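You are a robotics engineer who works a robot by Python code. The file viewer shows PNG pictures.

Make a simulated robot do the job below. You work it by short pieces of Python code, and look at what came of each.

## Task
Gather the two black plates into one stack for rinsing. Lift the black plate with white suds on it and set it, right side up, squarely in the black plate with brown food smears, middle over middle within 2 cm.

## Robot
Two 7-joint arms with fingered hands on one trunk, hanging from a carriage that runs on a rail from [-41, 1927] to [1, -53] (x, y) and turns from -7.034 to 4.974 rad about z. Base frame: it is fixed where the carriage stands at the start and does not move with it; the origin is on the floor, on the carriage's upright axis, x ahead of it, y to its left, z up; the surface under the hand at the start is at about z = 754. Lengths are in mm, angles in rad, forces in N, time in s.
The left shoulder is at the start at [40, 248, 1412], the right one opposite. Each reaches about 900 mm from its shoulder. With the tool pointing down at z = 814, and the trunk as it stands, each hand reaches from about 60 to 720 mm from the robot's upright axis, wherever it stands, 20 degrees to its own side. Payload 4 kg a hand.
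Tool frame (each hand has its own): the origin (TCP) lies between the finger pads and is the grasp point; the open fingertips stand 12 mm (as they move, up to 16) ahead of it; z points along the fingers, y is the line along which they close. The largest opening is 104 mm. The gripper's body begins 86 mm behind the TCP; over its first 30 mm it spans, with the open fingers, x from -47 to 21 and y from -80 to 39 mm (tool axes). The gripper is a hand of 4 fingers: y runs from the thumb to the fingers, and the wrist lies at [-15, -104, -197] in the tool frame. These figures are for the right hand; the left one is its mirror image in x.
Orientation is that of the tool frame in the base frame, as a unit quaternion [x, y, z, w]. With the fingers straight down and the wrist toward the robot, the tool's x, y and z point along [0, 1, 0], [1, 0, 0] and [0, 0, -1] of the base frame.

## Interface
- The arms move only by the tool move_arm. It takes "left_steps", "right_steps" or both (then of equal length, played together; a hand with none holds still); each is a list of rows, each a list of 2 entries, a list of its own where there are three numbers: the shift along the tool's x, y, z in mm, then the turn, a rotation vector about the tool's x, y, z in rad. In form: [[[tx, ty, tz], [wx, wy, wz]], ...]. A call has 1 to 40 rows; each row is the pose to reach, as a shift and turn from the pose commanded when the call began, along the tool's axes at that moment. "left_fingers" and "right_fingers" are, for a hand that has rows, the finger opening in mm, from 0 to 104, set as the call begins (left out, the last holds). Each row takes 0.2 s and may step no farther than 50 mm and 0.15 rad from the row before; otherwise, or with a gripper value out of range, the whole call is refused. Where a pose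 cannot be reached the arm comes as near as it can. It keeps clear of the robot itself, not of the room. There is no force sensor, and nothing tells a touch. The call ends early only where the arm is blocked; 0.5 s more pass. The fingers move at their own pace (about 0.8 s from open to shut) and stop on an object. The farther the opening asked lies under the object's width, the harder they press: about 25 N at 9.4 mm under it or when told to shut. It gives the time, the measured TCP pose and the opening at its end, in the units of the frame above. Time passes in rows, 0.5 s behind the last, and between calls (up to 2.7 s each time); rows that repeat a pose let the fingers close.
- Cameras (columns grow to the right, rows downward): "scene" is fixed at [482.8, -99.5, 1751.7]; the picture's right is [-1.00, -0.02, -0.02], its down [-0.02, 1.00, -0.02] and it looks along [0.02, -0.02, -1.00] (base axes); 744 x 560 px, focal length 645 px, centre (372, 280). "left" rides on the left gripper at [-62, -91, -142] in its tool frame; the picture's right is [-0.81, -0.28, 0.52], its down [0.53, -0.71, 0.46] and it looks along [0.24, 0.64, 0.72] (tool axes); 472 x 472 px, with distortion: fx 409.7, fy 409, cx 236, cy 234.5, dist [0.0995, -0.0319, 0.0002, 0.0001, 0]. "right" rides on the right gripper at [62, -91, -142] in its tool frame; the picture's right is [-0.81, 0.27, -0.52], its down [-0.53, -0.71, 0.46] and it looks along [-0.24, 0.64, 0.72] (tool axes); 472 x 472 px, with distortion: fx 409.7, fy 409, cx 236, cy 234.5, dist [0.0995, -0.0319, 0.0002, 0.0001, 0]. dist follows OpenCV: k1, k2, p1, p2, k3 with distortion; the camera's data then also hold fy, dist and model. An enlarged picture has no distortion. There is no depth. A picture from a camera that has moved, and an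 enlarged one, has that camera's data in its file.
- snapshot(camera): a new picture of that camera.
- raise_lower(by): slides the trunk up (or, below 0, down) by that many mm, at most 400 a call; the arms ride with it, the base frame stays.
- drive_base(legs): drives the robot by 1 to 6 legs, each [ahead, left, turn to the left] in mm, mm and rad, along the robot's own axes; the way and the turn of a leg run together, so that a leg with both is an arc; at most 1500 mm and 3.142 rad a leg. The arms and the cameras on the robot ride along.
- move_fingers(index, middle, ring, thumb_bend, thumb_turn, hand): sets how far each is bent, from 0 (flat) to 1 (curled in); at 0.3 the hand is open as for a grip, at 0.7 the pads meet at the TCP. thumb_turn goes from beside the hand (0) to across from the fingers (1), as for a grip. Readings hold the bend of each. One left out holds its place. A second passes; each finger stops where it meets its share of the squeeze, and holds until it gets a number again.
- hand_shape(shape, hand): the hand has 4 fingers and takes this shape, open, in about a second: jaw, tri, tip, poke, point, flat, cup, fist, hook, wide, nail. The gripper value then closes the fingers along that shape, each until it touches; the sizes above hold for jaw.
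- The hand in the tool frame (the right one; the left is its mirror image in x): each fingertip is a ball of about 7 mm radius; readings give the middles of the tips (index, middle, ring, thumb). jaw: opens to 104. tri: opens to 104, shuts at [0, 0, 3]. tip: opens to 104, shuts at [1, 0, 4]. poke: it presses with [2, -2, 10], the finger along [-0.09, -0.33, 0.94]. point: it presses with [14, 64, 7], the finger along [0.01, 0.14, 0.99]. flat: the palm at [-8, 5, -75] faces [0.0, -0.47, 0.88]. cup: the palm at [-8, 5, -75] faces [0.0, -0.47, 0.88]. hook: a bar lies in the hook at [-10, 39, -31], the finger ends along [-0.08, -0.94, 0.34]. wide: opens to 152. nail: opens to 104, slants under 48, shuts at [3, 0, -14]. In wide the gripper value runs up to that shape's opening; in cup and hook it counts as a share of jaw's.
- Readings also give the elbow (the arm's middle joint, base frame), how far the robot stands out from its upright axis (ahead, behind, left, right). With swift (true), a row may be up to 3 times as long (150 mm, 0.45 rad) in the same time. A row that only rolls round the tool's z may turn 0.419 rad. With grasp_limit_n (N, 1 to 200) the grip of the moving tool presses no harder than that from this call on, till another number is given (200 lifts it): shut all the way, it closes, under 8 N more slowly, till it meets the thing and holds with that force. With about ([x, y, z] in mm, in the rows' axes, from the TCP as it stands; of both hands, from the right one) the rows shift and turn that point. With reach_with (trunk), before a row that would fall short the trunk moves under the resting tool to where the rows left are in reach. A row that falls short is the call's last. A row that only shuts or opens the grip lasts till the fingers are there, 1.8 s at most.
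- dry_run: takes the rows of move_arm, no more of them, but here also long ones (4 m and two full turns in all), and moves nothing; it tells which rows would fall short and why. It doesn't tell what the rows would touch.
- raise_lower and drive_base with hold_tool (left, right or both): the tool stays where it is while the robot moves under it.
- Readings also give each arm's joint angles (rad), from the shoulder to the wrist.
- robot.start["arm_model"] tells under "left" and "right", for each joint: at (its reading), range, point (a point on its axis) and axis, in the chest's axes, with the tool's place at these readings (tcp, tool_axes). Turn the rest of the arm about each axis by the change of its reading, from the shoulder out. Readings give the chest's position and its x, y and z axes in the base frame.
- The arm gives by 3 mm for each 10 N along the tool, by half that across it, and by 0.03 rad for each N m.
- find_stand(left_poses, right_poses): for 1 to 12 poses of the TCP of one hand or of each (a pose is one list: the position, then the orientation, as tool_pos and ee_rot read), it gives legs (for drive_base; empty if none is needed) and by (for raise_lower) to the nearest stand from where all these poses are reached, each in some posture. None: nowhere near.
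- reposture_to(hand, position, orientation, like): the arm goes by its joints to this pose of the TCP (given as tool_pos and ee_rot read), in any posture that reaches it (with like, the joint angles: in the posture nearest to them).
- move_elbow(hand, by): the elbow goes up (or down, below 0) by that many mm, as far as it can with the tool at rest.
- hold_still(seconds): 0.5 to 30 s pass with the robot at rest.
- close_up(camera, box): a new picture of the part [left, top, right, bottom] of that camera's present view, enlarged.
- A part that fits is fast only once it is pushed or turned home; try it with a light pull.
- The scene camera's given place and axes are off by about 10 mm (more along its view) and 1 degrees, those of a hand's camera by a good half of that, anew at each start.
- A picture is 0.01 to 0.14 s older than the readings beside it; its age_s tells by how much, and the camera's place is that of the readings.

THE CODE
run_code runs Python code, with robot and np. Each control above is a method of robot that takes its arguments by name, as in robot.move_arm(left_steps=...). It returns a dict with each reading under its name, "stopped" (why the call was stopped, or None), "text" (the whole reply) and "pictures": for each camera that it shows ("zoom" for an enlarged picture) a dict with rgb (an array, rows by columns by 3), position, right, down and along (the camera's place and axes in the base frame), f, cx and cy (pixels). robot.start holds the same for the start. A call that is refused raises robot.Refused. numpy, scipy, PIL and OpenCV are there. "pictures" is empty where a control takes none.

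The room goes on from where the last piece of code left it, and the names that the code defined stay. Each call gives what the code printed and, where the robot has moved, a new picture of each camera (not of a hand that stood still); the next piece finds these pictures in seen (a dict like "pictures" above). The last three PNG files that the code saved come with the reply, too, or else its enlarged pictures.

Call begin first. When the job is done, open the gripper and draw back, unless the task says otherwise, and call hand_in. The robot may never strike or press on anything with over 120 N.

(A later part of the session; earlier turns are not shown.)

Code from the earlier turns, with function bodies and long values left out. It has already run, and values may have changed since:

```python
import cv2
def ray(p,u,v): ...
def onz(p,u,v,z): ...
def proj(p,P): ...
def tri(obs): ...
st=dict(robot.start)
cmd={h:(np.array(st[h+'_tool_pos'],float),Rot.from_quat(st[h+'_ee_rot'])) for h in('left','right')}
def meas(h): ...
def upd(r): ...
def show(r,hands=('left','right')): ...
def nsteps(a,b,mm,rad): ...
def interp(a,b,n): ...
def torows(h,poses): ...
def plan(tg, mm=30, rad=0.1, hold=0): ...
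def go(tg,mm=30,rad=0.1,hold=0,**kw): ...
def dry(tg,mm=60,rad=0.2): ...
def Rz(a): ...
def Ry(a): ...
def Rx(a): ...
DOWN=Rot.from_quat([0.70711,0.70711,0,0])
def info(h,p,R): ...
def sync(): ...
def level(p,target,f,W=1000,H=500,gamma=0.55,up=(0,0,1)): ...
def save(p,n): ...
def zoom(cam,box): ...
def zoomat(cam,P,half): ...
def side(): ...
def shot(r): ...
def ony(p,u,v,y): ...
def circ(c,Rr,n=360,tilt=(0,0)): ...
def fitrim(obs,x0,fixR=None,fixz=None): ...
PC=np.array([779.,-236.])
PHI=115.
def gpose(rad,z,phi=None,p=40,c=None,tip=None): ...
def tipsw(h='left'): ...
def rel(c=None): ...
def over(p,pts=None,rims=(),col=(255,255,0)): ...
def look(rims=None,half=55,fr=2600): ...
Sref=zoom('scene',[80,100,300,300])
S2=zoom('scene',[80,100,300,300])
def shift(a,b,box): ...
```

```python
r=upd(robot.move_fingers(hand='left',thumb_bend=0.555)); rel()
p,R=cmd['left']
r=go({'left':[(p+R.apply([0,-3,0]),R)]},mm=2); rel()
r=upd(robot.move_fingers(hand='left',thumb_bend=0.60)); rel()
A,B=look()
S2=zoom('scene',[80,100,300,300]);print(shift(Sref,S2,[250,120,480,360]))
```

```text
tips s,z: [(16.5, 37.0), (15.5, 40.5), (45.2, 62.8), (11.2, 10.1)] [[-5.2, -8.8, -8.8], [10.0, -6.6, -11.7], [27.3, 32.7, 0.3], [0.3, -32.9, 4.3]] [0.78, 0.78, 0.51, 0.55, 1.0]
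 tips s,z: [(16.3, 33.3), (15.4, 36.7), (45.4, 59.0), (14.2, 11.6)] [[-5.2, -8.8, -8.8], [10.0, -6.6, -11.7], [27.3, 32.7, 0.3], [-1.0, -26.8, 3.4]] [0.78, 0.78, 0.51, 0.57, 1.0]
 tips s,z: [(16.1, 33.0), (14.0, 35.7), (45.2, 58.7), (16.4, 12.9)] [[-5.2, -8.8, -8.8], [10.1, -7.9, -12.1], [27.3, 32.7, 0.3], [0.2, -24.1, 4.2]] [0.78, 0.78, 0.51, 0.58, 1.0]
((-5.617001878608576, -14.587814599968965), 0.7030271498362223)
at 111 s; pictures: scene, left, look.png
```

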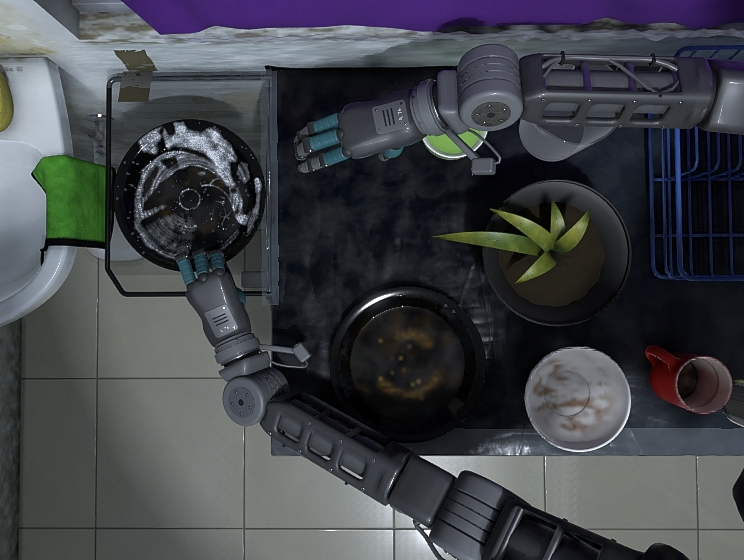

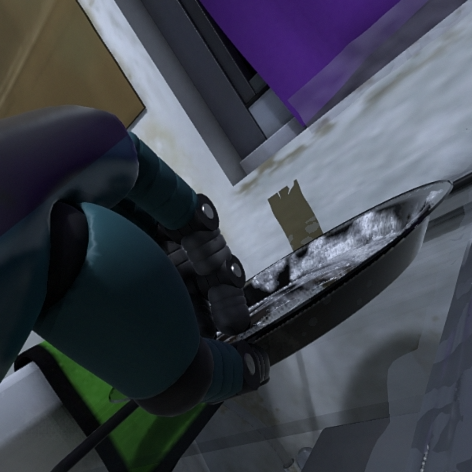

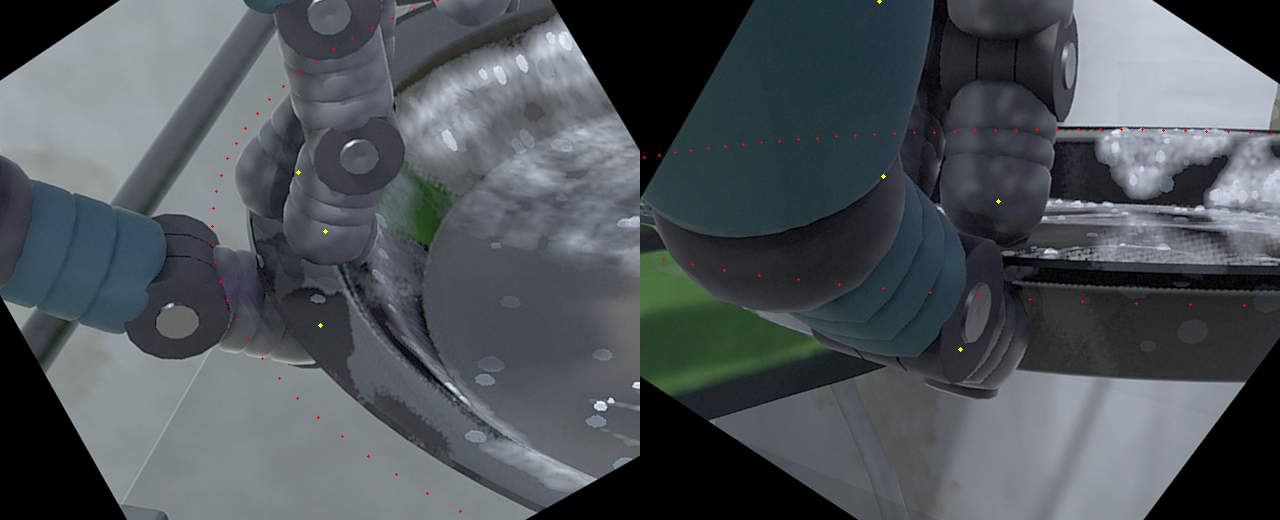

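```python
r=upd(robot.move_fingers(hand='left',thumb_bend=0.68)); rel()
r=upd(robot.hold_still(seconds=0.6)); rel()
A,B=look()
S2=zoom('scene',[80,100,300,300]);print(shift(Sref,S2,[250,120,480,360]))
```

```text
tips s,z: [(17.4, 34.9), (14.7, 36.8), (45.3, 58.8), (22.2, 18.7)] [[-4.4, -6.6, -9.1], [9.2, -6.8, -12.4], [27.3, 32.7, 0.3], [-0.6, -16.0, 4.9]] [0.77, 0.78, 0.51, 0.7, 1.0]
 tips s,z: [(17.4, 34.9), (14.7, 36.8), (45.3, 58.8), (22.2, 18.7)] [[-4.4, -6.6, -9.1], [9.2, -6.8, -12.4], [27.3, 32.7, 0.3], [-0.6, -16.0, 4.9]] [0.77, 0.78, 0.51, 0.7, 1.0]
((-12.087729649653795, -31.361917039551543), 0.6048815813991758)
at 117 s; pictures: scene, left, look.png
```

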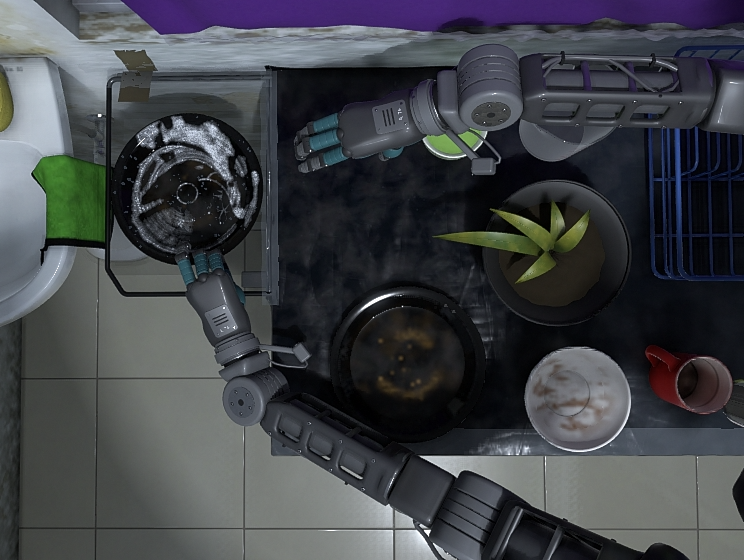

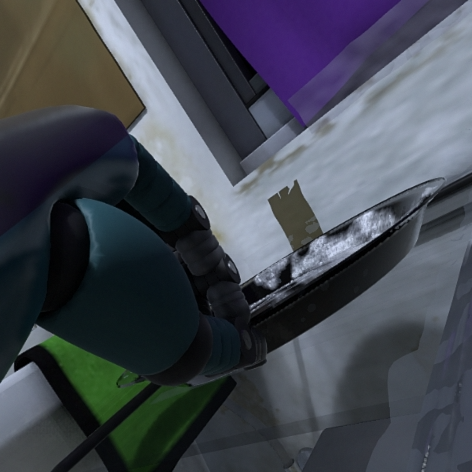

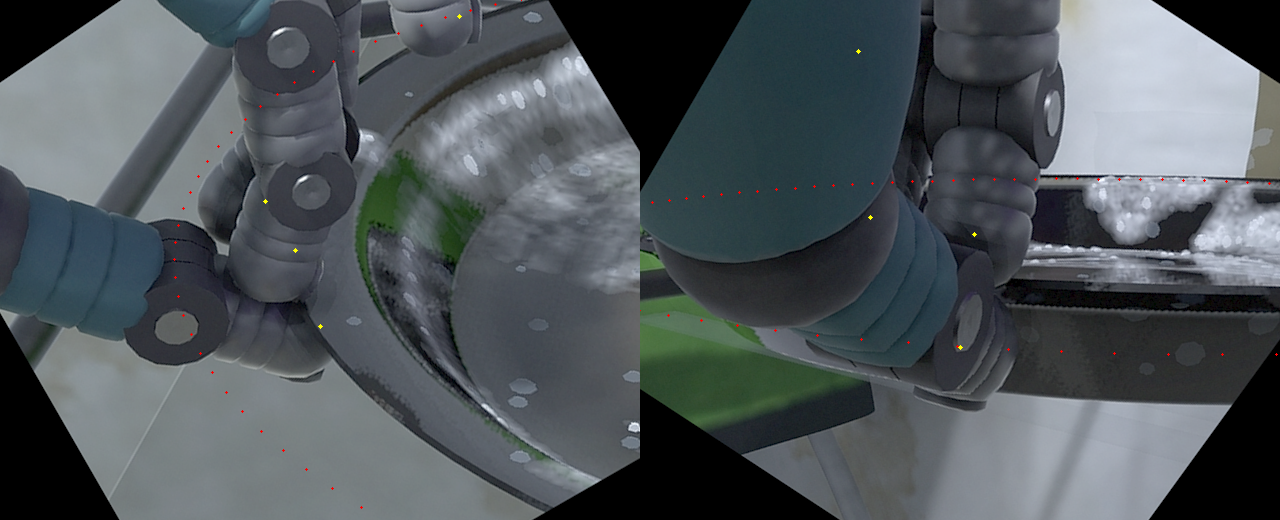

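```python
r=upd(robot.move_fingers(hand='left',thumb_bend=0.6)); rel()
r=upd(robot.move_fingers(hand='left',index=0.6,middle=0.6)); rel()
p,R=cmd['left'];out=np.array([np.cos(np.radians(PHI)),np.sin(np.radians(PHI)),0])
r=go({'left':[(p+out*10,R)]},mm=4,hold=1); rel()
S2=zoom('scene',[80,100,300,300]);sh=shift(Sref,S2,[250,120,480,360]);print(sh)
d=onz(S2,360+sh[0][0],240+sh[0][1],760)-onz(S2,360,240,760);print(d)
PC=np.array([779.,-236.])+d[:2];print(PC)
rel();A,B=look()
```

```text
tips s,z: [(15.5, 34.6), (14.9, 37.1), (45.5, 59.1), (17.9, 15.8)] [[-5.1, -8.5, -10.3], [9.2, -6.8, -12.4], [27.3, 32.7, 0.3], [-1.8, -21.4, 3.5]] [0.78, 0.78, 0.51, 0.58, 1.0]
 tips s,z: [(45.0, 47.1), (43.0, 46.7), (45.2, 58.9), (17.7, 15.6)] [[-6.1, 20.4, 4.3], [11.1, 19.1, 3.2], [27.3, 32.7, 0.3], [-1.8, -21.4, 3.5]] [0.61, 0.61, 0.51, 0.59, 1.0]
 tips s,z: [(34.3, 48.3), (33.8, 48.1), (35.4, 60.1), (7.1, 17.4)] [[-6.1, 20.4, 4.3], [11.5, 20.1, 4.1], [27.3, 32.7, 0.3], [-1.5, -20.9, 3.1]] [0.6, 0.61, 0.51, 0.59, 1.0]
((-11.479591305127457, -30.8623984657863), 0.6242578952842288)
[  6.883 -17.063   0.   ]
[ 785.883 -253.063]
 tips s,z: [(16.1, 48.3), (15.4, 48.1), (17.5, 60.1), (-11.2, 17.4)] [[-6.1, 20.4, 4.3], [11.5, 20.1, 4.1], [27.3, 32.7, 0.3], [-1.5, -20.9, 3.1]] [0.6, 0.61, 0.51, 0.59, 1.0]
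at 122 s; pictures: scene, left, look.png
```

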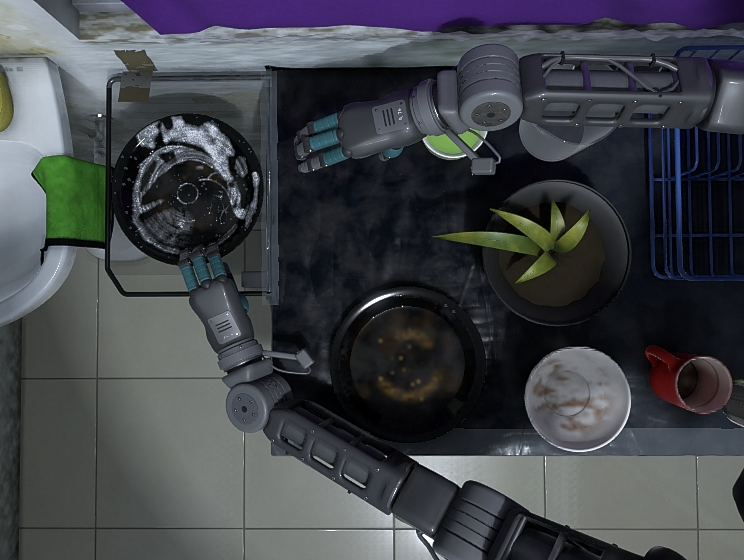

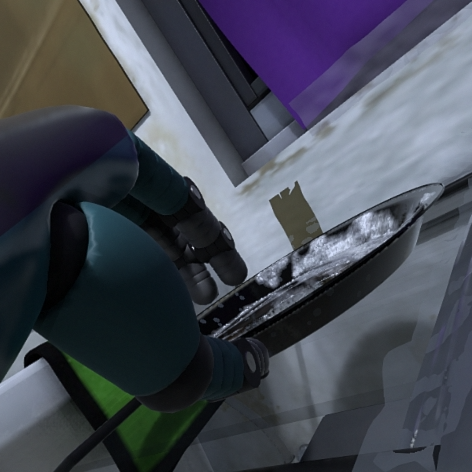

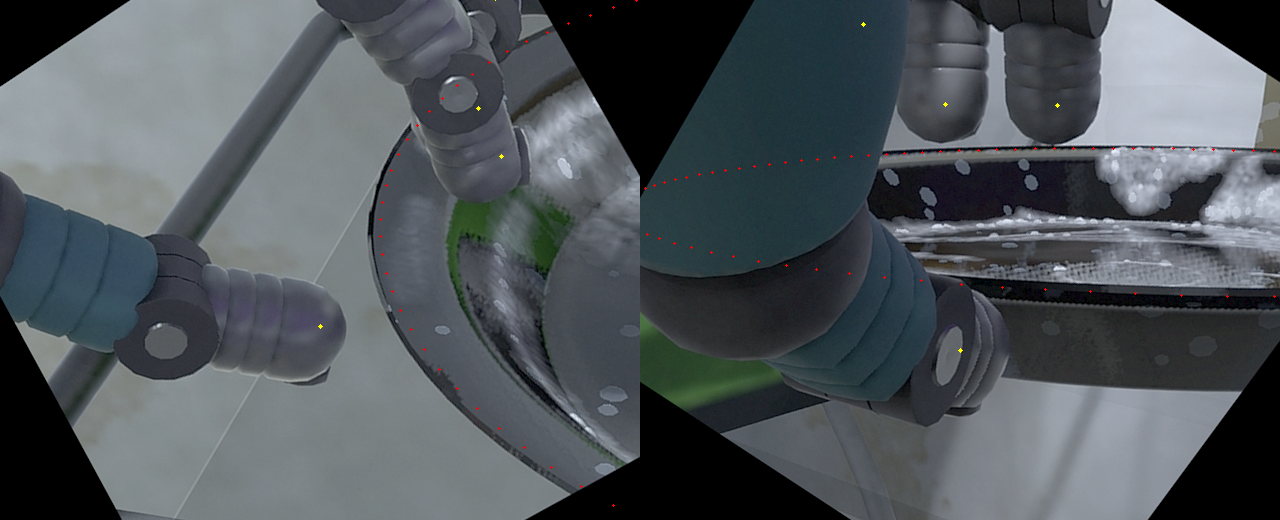

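```python
r=upd(robot.move_fingers(hand='left',thumb_bend=0.64)); rel()
TH=np.array(r['left_fingertips'][3])
info('left',*gpose(105,763.5))
r=go({'left':[gpose(128,764.5),gpose(108,763.7),gpose(106,763.7)]},mm=4,hold=1); rel(); show(r,['left'])
Sref2=S2;S2=zoom('scene',[80,100,300,300]);print(shift(Sref2,S2,[250,120,480,340]))
r=upd(robot.move_fingers(hand='left',index=0.71,middle=0.71)); rel()
A,B=look()
S2=zoom('scene',[80,100,300,300]);print(shift(Sref2,S2,[250,120,480,340]))
```

```text
tips s,z: [(16.5, 48.6), (15.8, 48.4), (17.9, 60.4), (-6.9, 20.5)] [[-6.1, 20.4, 4.3], [11.5, 20.1, 4.1], [27.3, 32.7, 0.3], [-0.9, -16.2, 4.3]] [0.6, 0.61, 0.51, 0.65, 1.0]
cam [618.449 -38.575 800.24 ] look [ 0.624 -0.771  0.027] right [-0.642 -0.54  -0.549] wrist [666.897  39.725 825.634]
 tips s,z: [(33.8, 37.8), (32.8, 37.6), (34.2, 49.6), (10.4, 9.7)] [[-6.1, 20.4, 4.3], [11.5, 20.1, 4.1], [27.3, 32.7, 0.3], [-0.9, -16.2, 4.3]] [0.6, 0.61, 0.51, 0.65, 1.0]
t 127.9 stopped None base [3.6, 35.3, -0.855] chest [-0.1, 37.2, 1267.8]
left [743.9, -162.9, 778.9] [0.885, 0.197, 0.089, 0.412] w 22.0 bend [0.6, 0.61, 0.51, 0.65, 1.0] 
   q [0.278, 0.34, 0.241, 0.819, 2.175, -0.768, -2.063] elbow [370.1, 163.9, 986.8] 
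   tips [[-6.1, 20.4, 4.3], [11.5, 20.1, 4.1], [27.3, 32.7, 0.3], [-0.9, -16.2, 4.3]]
((-0.0027793730218803603, 0.4942676312148251), 0.9986344761671844)
 tips s,z: [(22.9, 27.2), (21.3, 27.3), (33.8, 49.7), (10.2, 9.8)] [[-5.3, 5.3, 2.9], [10.6, 4.7, 2.0], [27.3, 32.7, 0.3], [-0.9, -16.2, 4.3]] [0.71, 0.71, 0.51, 0.65, 1.0]
((-0.009283509864999928, 0.4969518369539543), 1.0012996955094513)
at 130 s; pictures: scene, left, look.png
```

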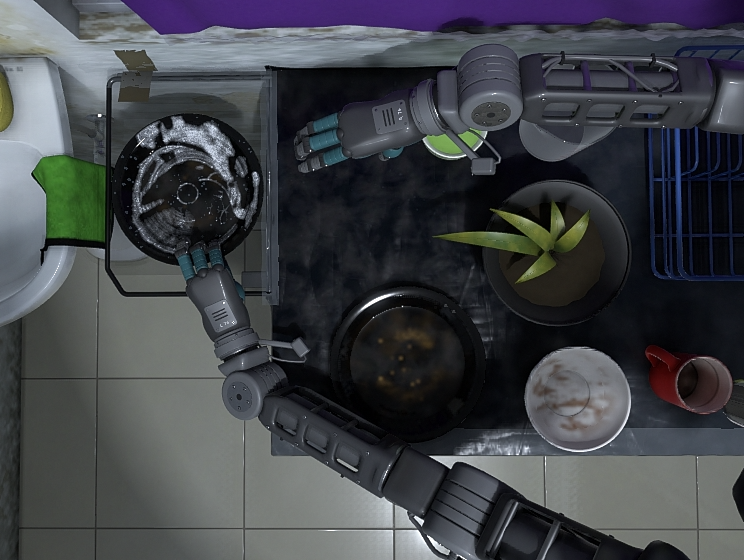

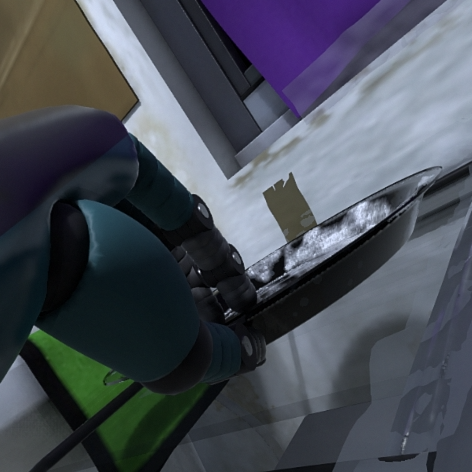

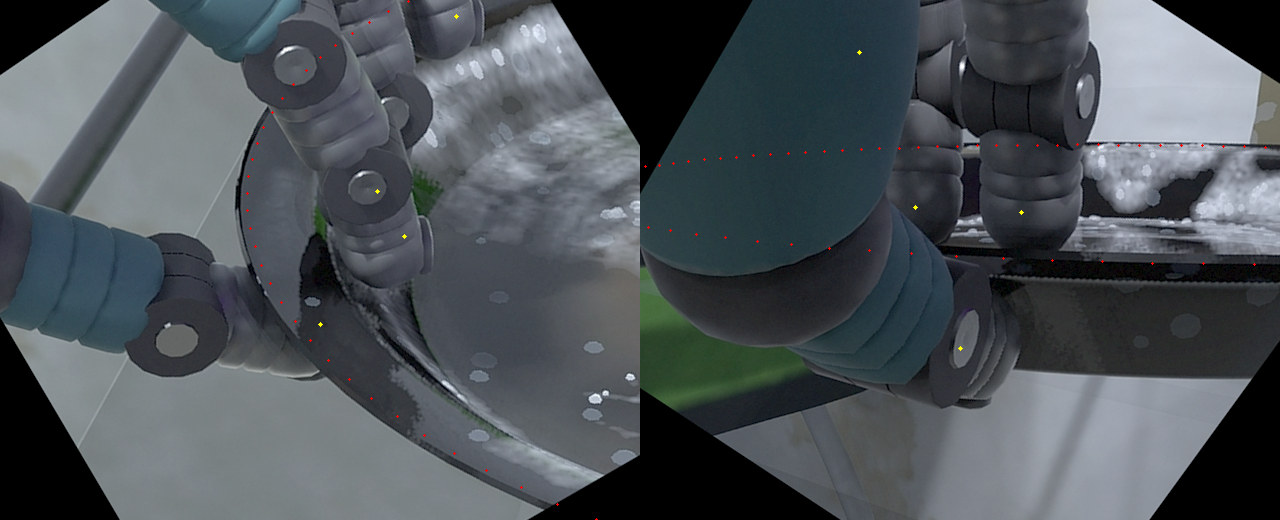

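```python
def pshift(ref):
    S=zoom('scene',[80,100,300,300]);sh=shift(ref,S,[250,120,481,341]);return (np.array(sh[0])*0.54).round(1),round(sh[1],2)
for rad in (104,102):
    r=go({'left':[gpose(rad,763.7)]},mm=2,hold=1); rel(); s=pshift(Sref2); print(s)
    if np.linalg.norm(s[0])>0.6: break
r=upd(robot.move_fingers(hand='left',index=0.735,middle=0.735)); rel(); print(pshift(Sref2))
A,B=look()
```

```text
tips s,z: [(25.2, 26.8), (23.7, 26.9), (36.2, 49.3), (11.2, 10.6)] [[-5.3, 5.3, 2.9], [10.6, 4.7, 2.0], [27.3, 32.7, 0.3], [-1.2, -16.2, 2.5]] [0.71, 0.71, 0.51, 0.64, 1.0]
(array([-0.1, -0. ]), 1.0)
 tips s,z: [(28.5, 28.8), (27.0, 28.9), (39.4, 51.3), (15.9, 11.9)] [[-5.3, 5.3, 2.9], [10.6, 4.7, 2.0], [27.3, 32.7, 0.3], [-0.5, -15.8, 4.0]] [0.71, 0.71, 0.51, 0.66, 1.0]
(array([-1.3, -3.1]), 0.75)
 tips s,z: [(22.4, 27.7), (21.0, 28.1), (39.2, 50.8), (12.6, 14.4)] [[-6.0, 1.0, -1.2], [9.8, 0.7, -2.4], [27.3, 32.7, 0.3], [-1.0, -15.6, -0.3]] [0.73, 0.73, 0.51, 0.58, 1.0]
(array([-0.5, -1.4]), 0.88)
at 137 s; pictures: scene, left, look.png
```

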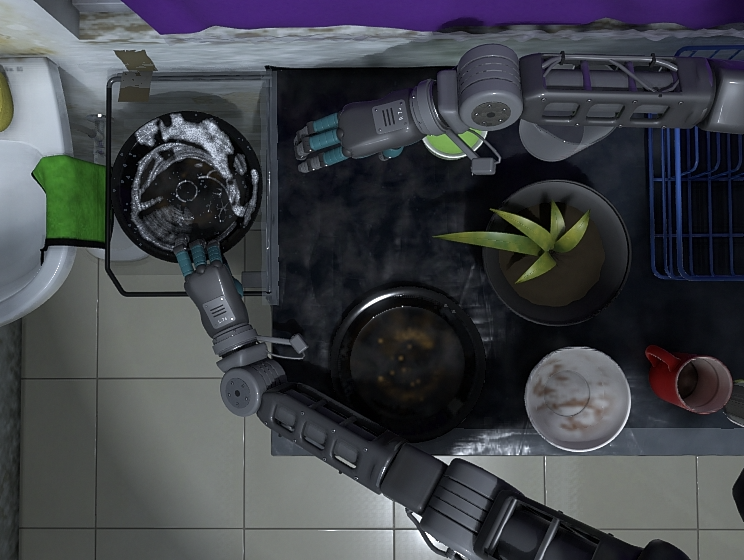

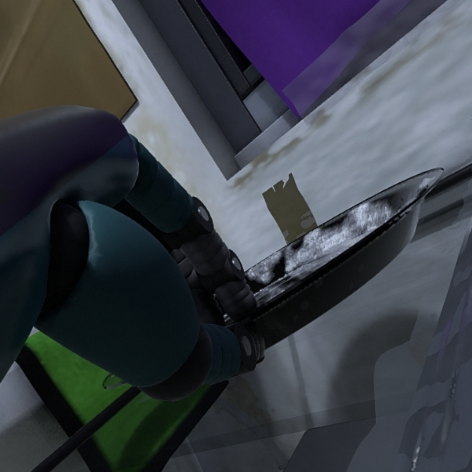

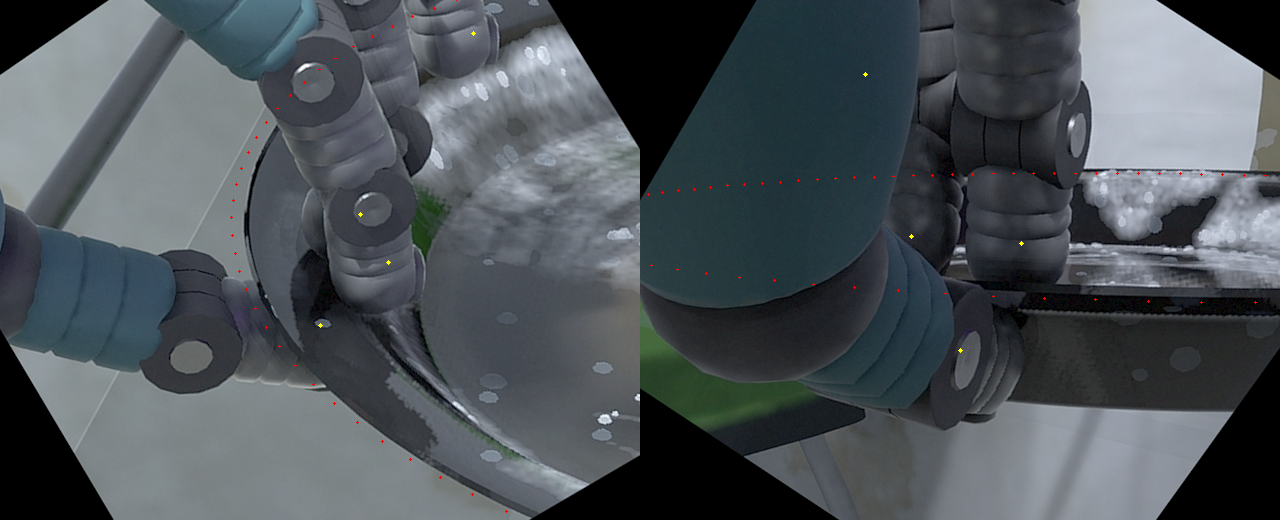

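```python
for t in (0.68,0.72):
    r=upd(robot.move_fingers(hand='left',thumb_bend=t)); rel(); print(pshift(Sref2))
A,B=look()
```

```text
tips s,z: [(23.3, 27.8), (22.7, 28.5), (39.3, 51.8), (18.0, 13.3)] [[-7.7, 0.9, -0.1], [10.6, 1.3, -0.9], [27.3, 32.7, 0.3], [-0.5, -13.8, 4.8]] [0.73, 0.73, 0.51, 0.7, 1.0]
(array([-2.6, -6.1]), 0.7)
 tips s,z: [(25.1, 27.5), (23.6, 28.9), (39.0, 50.9), (20.3, 15.5)] [[-8.8, 2.6, 1.1], [10.9, 3.0, -0.8], [27.3, 32.7, 0.3], [-0.5, -9.9, 4.8]] [0.72, 0.72, 0.51, 0.7, 1.0]
(array([  3.8, -10.6]), 0.3)
at 142 s; pictures: scene, look.png
```

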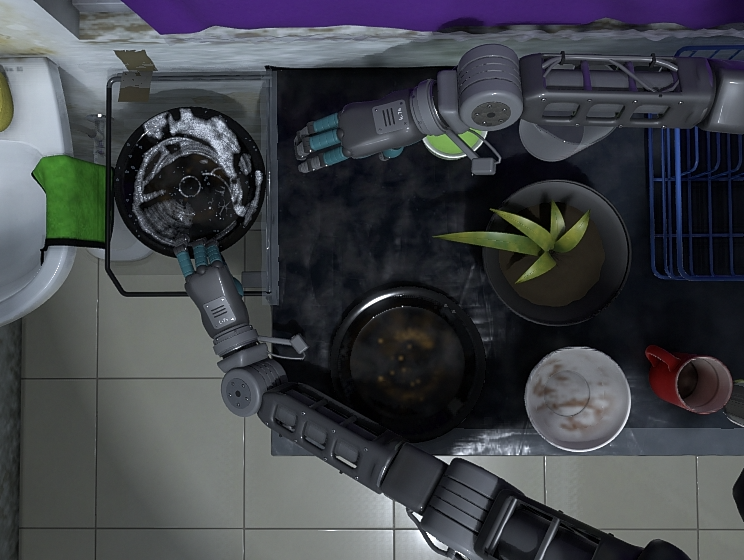

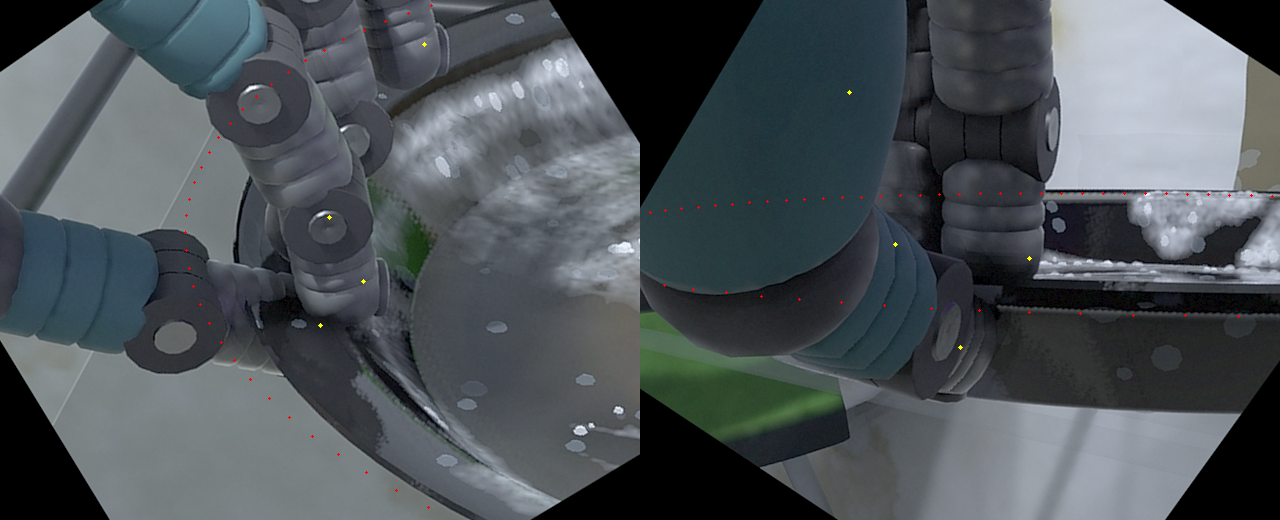

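```python
def snap(c): return robot.snapshot(camera=c)['pictures'][c]
La=zoom('left',[200,130,472,402]);Ra=snap('right')
p,R=cmd['left']
r=go({'left':[(p+[0,0,12],R)]},mm=2,hold=1); rel()
Lb=zoom('left',[200,130,472,402]);Rb=snap('right')
save(np.hstack([La['rgb'],Lb['rgb']]),'cmp')
A,B=look(rims=[])
```

```text
tips s,z: [(25.3, 38.9), (22.5, 41.0), (38.3, 63.0), (19.1, 28.6)] [[-7.2, 3.0, 2.3], [10.4, 2.9, -1.0], [27.3, 32.7, 0.3], [-0.2, -9.1, 4.0]] [0.72, 0.72, 0.51, 0.7, 1.0]
at 148 s; pictures: scene, left, cmp.png, look.png
```

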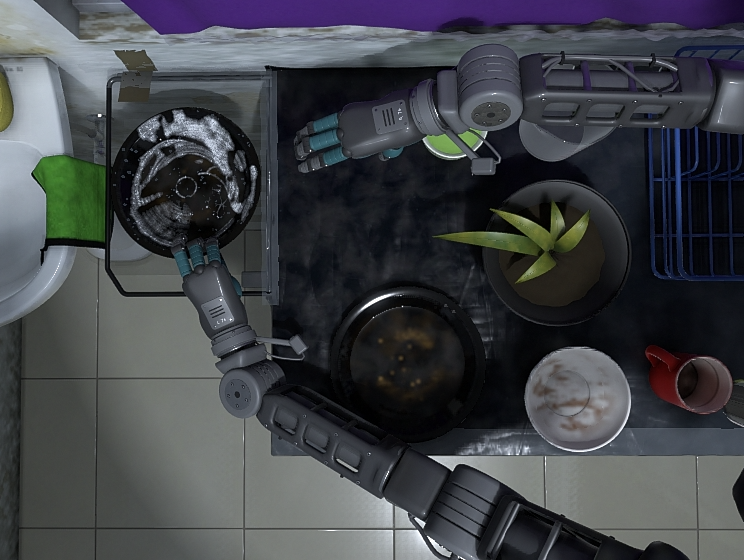

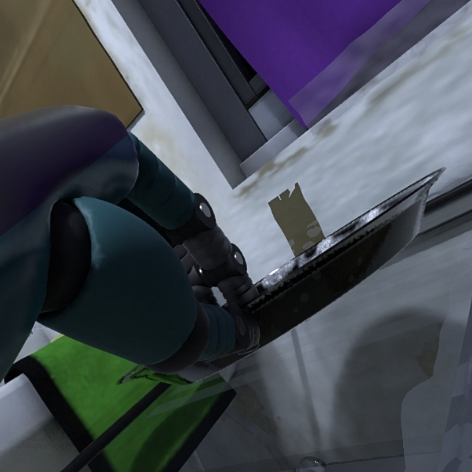

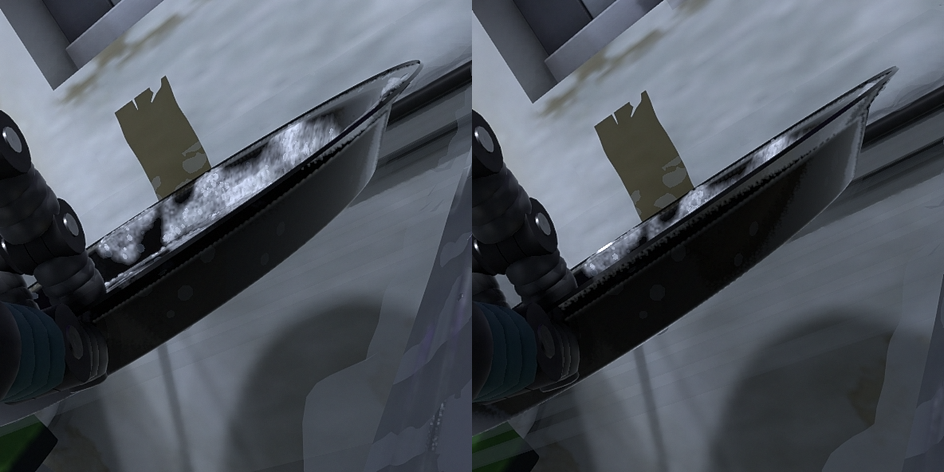

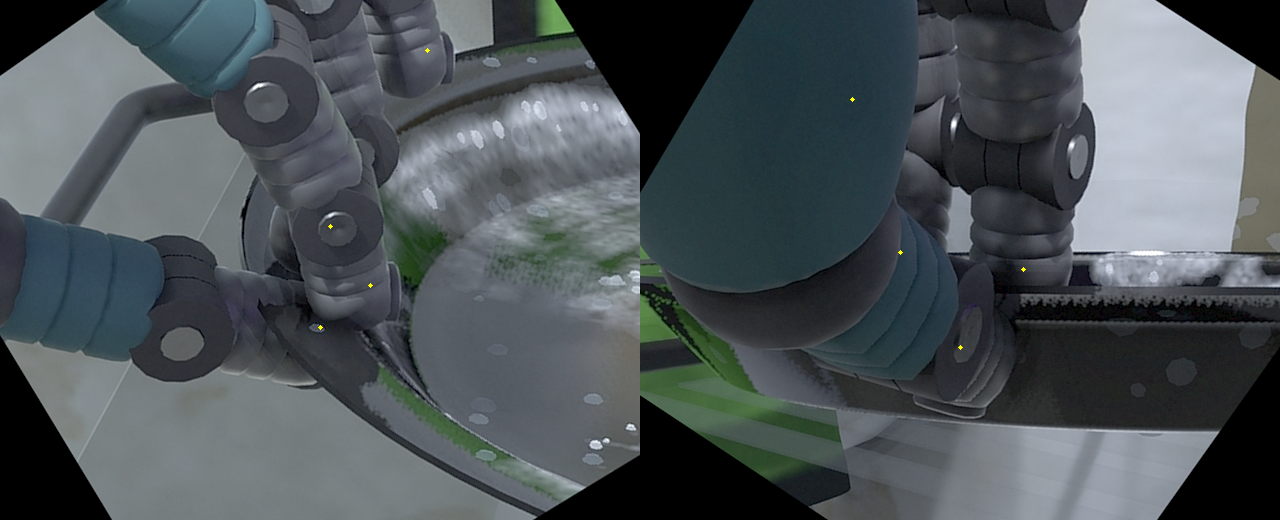

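```python
r=upd(robot.move_fingers(hand='left',thumb_bend=0.76,index=0.745,middle=0.745)); rel()
La=zoom('left',[200,130,472,402]);ims=[La['rgb']]
for i in range(2):
    p,R=cmd['left']
    r=go({'left':[(p+[0,0,8],R)]},mm=2,hold=1); rel()
    ims.append(zoom('left',[200,130,472,402])['rgb'])
save(np.hstack(ims),'cmp')
A,B=look(rims=[])
```

```text
tips s,z: [(21.8, 36.9), (18.6, 40.8), (38.4, 62.6), (16.2, 26.6)] [[-6.0, -0.5, 0.7], [11.0, 0.7, -4.1], [27.3, 32.7, 0.3], [0.7, -12.1, 2.8]] [0.73, 0.74, 0.51, 0.67, 1.0]
 tips s,z: [(18.1, 45.5), (15.7, 47.1), (36.2, 69.7), (13.5, 35.1)] [[-6.8, -0.6, -1.7], [9.4, -0.7, -4.3], [27.3, 32.7, 0.3], [0.2, -11.6, 1.4]] [0.73, 0.74, 0.51, 0.66, 1.0]
 tips s,z: [(21.4, 53.9), (19.1, 55.4), (39.5, 78.0), (16.9, 43.4)] [[-6.8, -0.6, -1.7], [9.4, -0.7, -4.3], [27.3, 32.7, 0.3], [0.2, -11.6, 1.4]] [0.73, 0.74, 0.51, 0.66, 1.0]
at 155 s; pictures: scene, left, cmp.png, look.png
```

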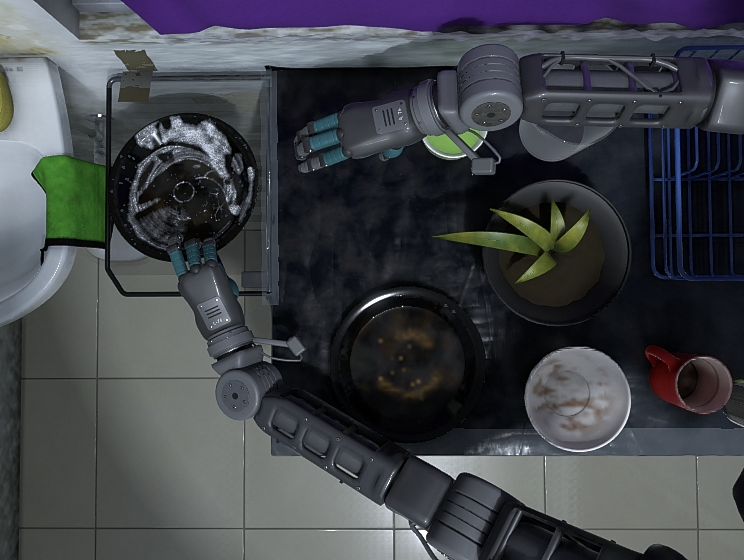

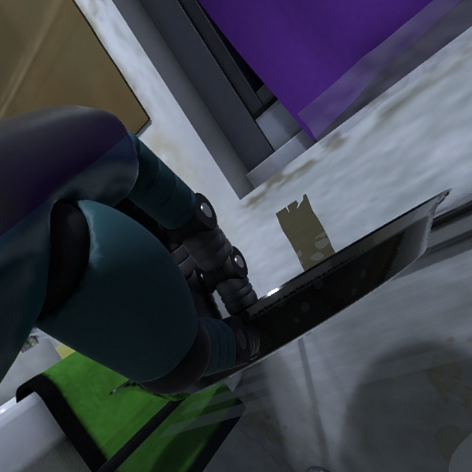

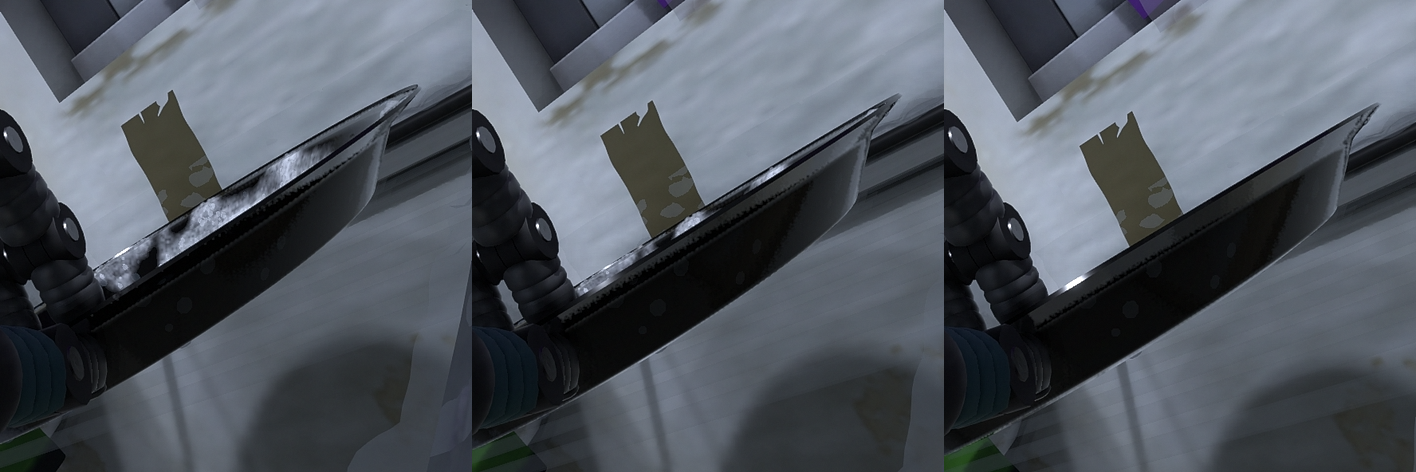

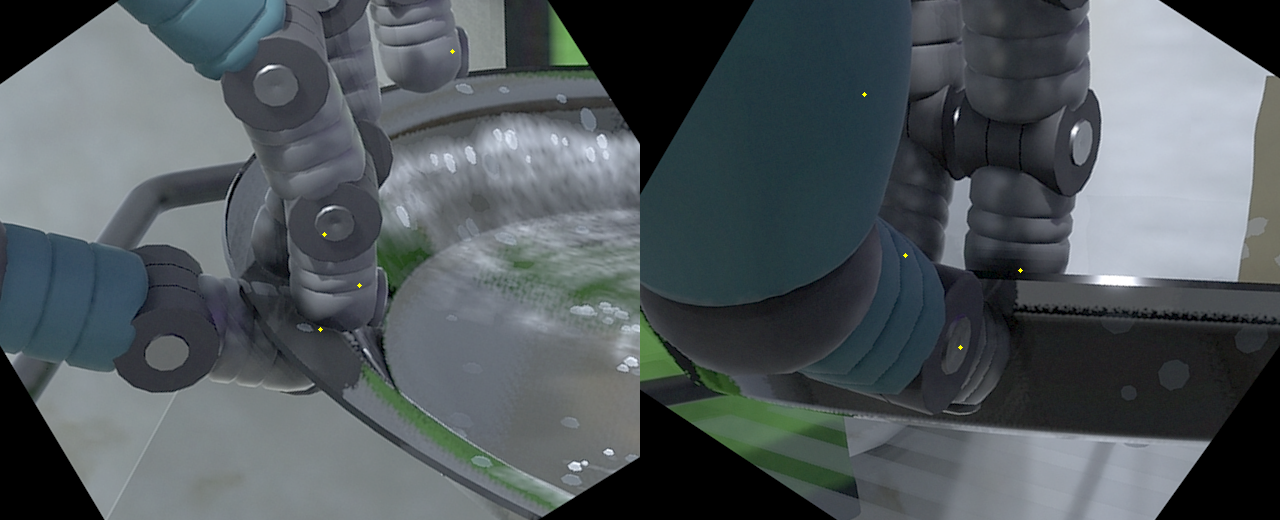

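```python
TH=np.array(st['left_fingertips'][3])
def ballof(h='left',tip=None):
    p,R=cmd[h];return p+R.apply(TH if tip is None else tip)
def bpose(ball,phi,p):
    R=Rz(phi-180)*Ry(-(90-p))*DOWN
    return (np.array(ball,float)-R.apply(TH),R)
b=ballof();print(b)
r=go({'left':[bpose([b[0],b[1],778],115,40),bpose([b[0],b[1],778],115,48)]},mm=3,rad=0.02,hold=1); rel()
def ring_centre(z=758,guess=None):
    return None
r=go({'left':[bpose([b[0]-40,b[1]+14,778],120,48)]},mm=4,rad=0.02,hold=1); rel()
A,B=look(rims=[])
```

```text
[ 744.083 -160.821  797.088]
 tips s,z: [(22.6, 34.0), (18.4, 36.5), (42.3, 55.8), (15.7, 23.0)] [[-6.9, -0.7, -0.5], [10.2, -1.7, -4.8], [27.3, 32.7, 0.3], [-0.1, -13.3, 2.9]] [0.74, 0.75, 0.51, 0.65, 1.0]
 tips s,z: [(-10.8, 34.4), (-12.0, 35.2), (16.2, 55.2), (-16.8, 23.3)] [[-3.3, -0.5, -1.7], [11.2, -2.0, -4.1], [27.3, 32.7, 0.3], [0.7, -12.9, 2.0]] [0.74, 0.74, 0.51, 0.64, 1.0]
at 163 s; pictures: scene, left, look.png
```

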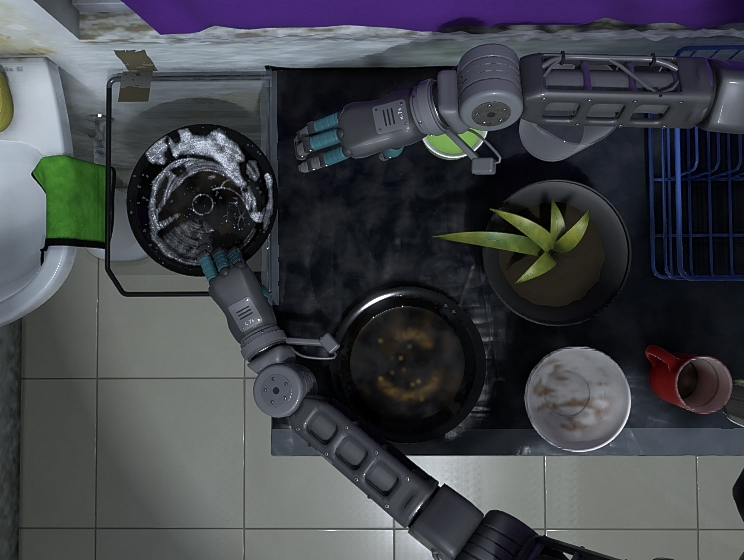

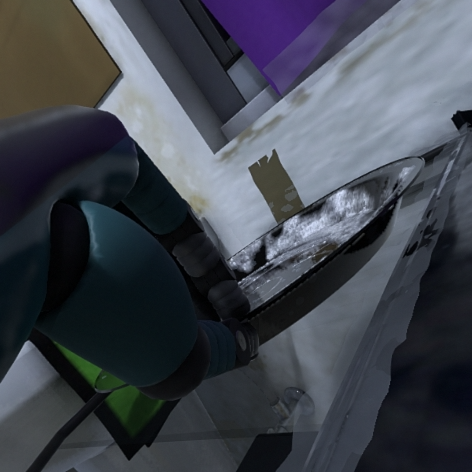

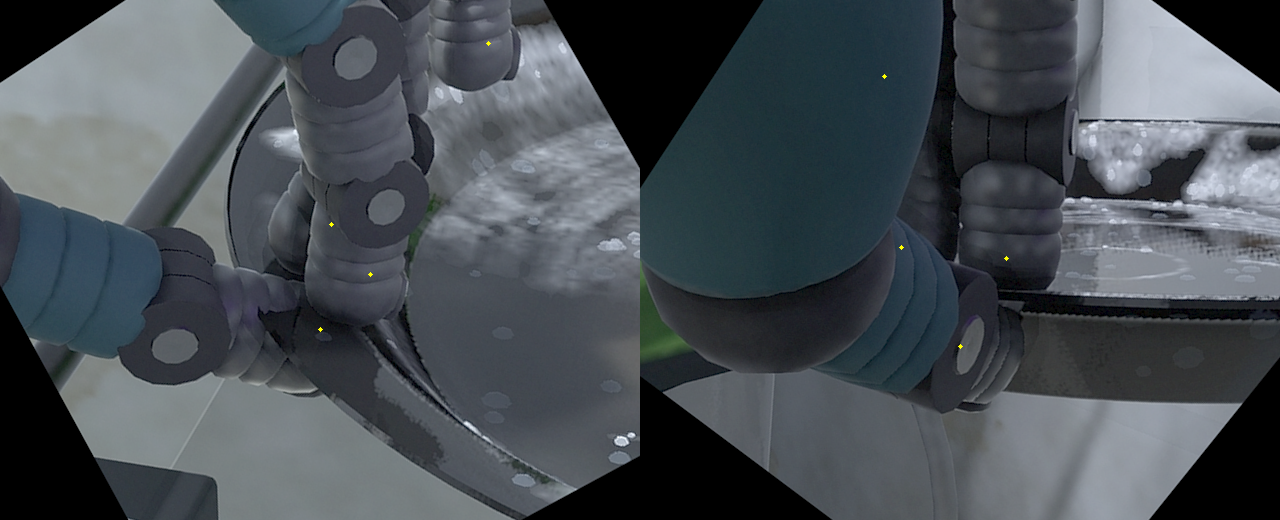

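```python
b=ballof();print(b)
r=go({'left':[bpose([b[0]-55,b[1]+3,778],122,48)]},mm=4,rad=0.02,hold=1); rel()
S=zoom('scene',[110,90,370,330]);save(S,'s')
A,B=look(rims=[])
```

```text
[ 704.083 -146.821  778.   ]
 tips s,z: [(-54.2, 32.1), (-51.8, 33.8), (-19.1, 53.3), (-61.6, 23.7)] [[-5.0, -1.2, -1.6], [9.6, -2.0, -4.6], [27.3, 32.7, 0.3], [0.5, -14.2, -2.0]] [0.74, 0.74, 0.51, 0.58, 1.0]
at 170 s; pictures: scene, left, s.png, look.png
```

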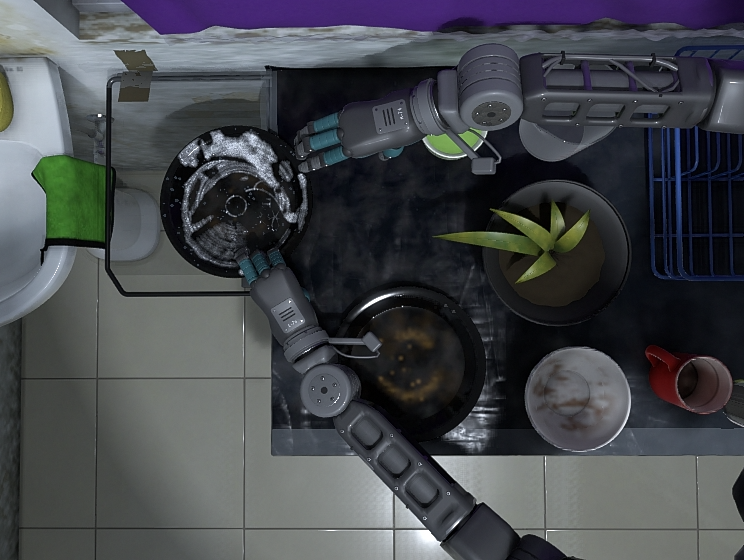

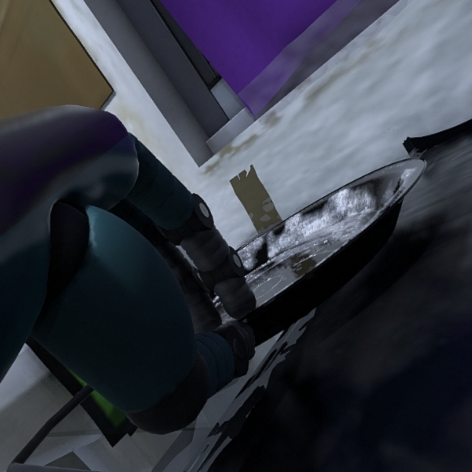

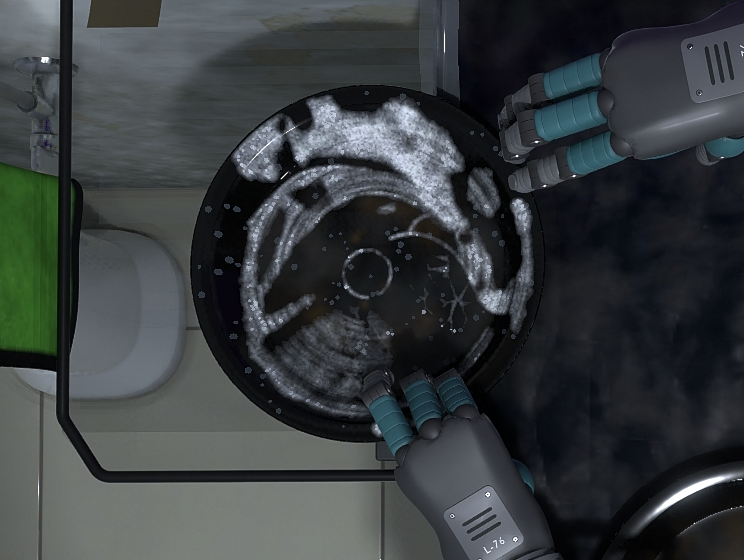

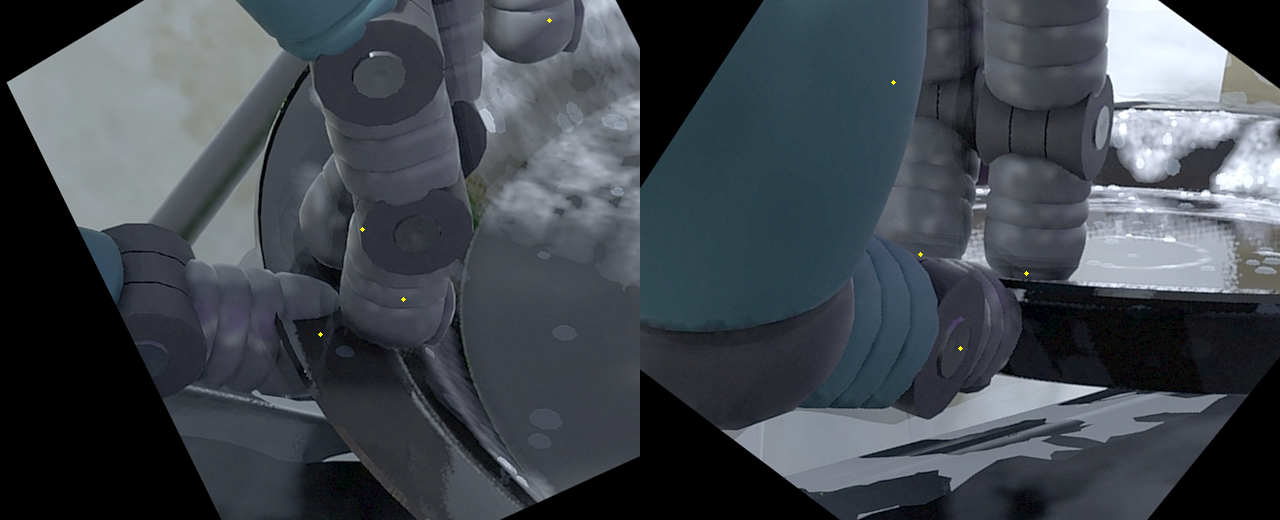

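```python
b=ballof()
r=go({'left':[bpose([b[0],b[1],766],122,48)]},mm=3,rad=0.02,hold=1); rel()
r=upd(robot.move_fingers(hand='left',thumb_bend=0.64,index=0.66,middle=0.66)); rel()
def rimfit_scene(c0,z=778,half=100,show_=False,skip=()):
    S=zoomat('scene',[c0[0],c0[1],z],half);g=cv2.GaussianBlur(S['rgb'].astype(np.float32).mean(2),(0,0),0.8)
    g=np.sqrt(g);c=np.array(c0,float)
    from scipy.ndimage import map_coordinates as mc
    a=np.radians(np.arange(0,360,2.));keep=np.ones(len(a),bool)
    for lo,hi in skip: keep&=~((np.degrees(a)-lo)%360<(hi-lo)%360)
    a=a[keep];U=np.stack([np.cos(a),np.sin(a),0*a],1)
    def score(cx,cy,Rr):
        C=np.array([cx,cy,z]);o=proj(S,C+U*(Rr+0.9));i=proj(S,C+U*(Rr-0.9))
        d=mc(g,o[:,::-1].T,order=1,mode='nearest')-mc(g,i[:,::-1].T,order=1,mode='nearest')
        return np.mean(np.clip(np.abs(d),0,1.2))
    best=max((score(c[0]+dx,c[1]+dy,116.8),c[0]+dx,c[1]+dy) for dx in np.arange(-14,14.1,1) for dy in np.arange(-14,14.1,1))
    best=max((score(best[1]+dx,best[2]+dy,Rr),best[1]+dx,best[2]+dy,Rr) for dx in np.arange(-1.5,1.6,0.3) for dy in np.arange(-1.5,1.6,0.3) for Rr in np.arange(115.5,118.6,0.5))
    if show_:
        im=over(dict(S,rgb=(255*(S['rgb']/255.)**0.6).astype(np.uint8)),None,[circ([best[1],best[2],z],best[3],90)]);save(im,show_)
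    return np.array(best)
SB=np.array([-1.1,0.9])  # scene -> arm offset found at the first fit
f=rimfit_scene([710,-236],show_='s');print(f);PC=f[1:3]+SB;rel()
A,B=look()
```

```text
tips s,z: [(-51.5, 26.1), (-49.1, 27.4), (-18.8, 46.0), (-64.4, 19.2)] [[-4.3, 1.2, -1.2], [11.1, 0.1, -4.0], [27.3, 32.7, 0.3], [-0.2, -14.7, -6.3]] [0.73, 0.74, 0.51, 0.58, 1.0]
 tips s,z: [(-40.4, 28.4), (-33.8, 30.0), (-18.0, 43.8), (-53.1, 23.6)] [[-7.7, 14.4, 4.7], [13.5, 14.7, 2.8], [28.4, 33.1, 0.8], [-3.3, -0.5, -2.2]] [0.65, 0.65, 0.51, 0.81, 1.0]
[   0.741  725.5   -246.6    118.5  ]
 tips s,z: [(11.5, 28.4), (11.8, 30.0), (22.3, 43.8), (-3.5, 23.6)] [[-7.7, 14.4, 4.7], [13.5, 14.7, 2.8], [28.4, 33.1, 0.8], [-3.3, -0.5, -2.2]] [0.65, 0.65, 0.51, 0.81, 1.0]
at 176 s; pictures: scene, left, s.png, look.png
```

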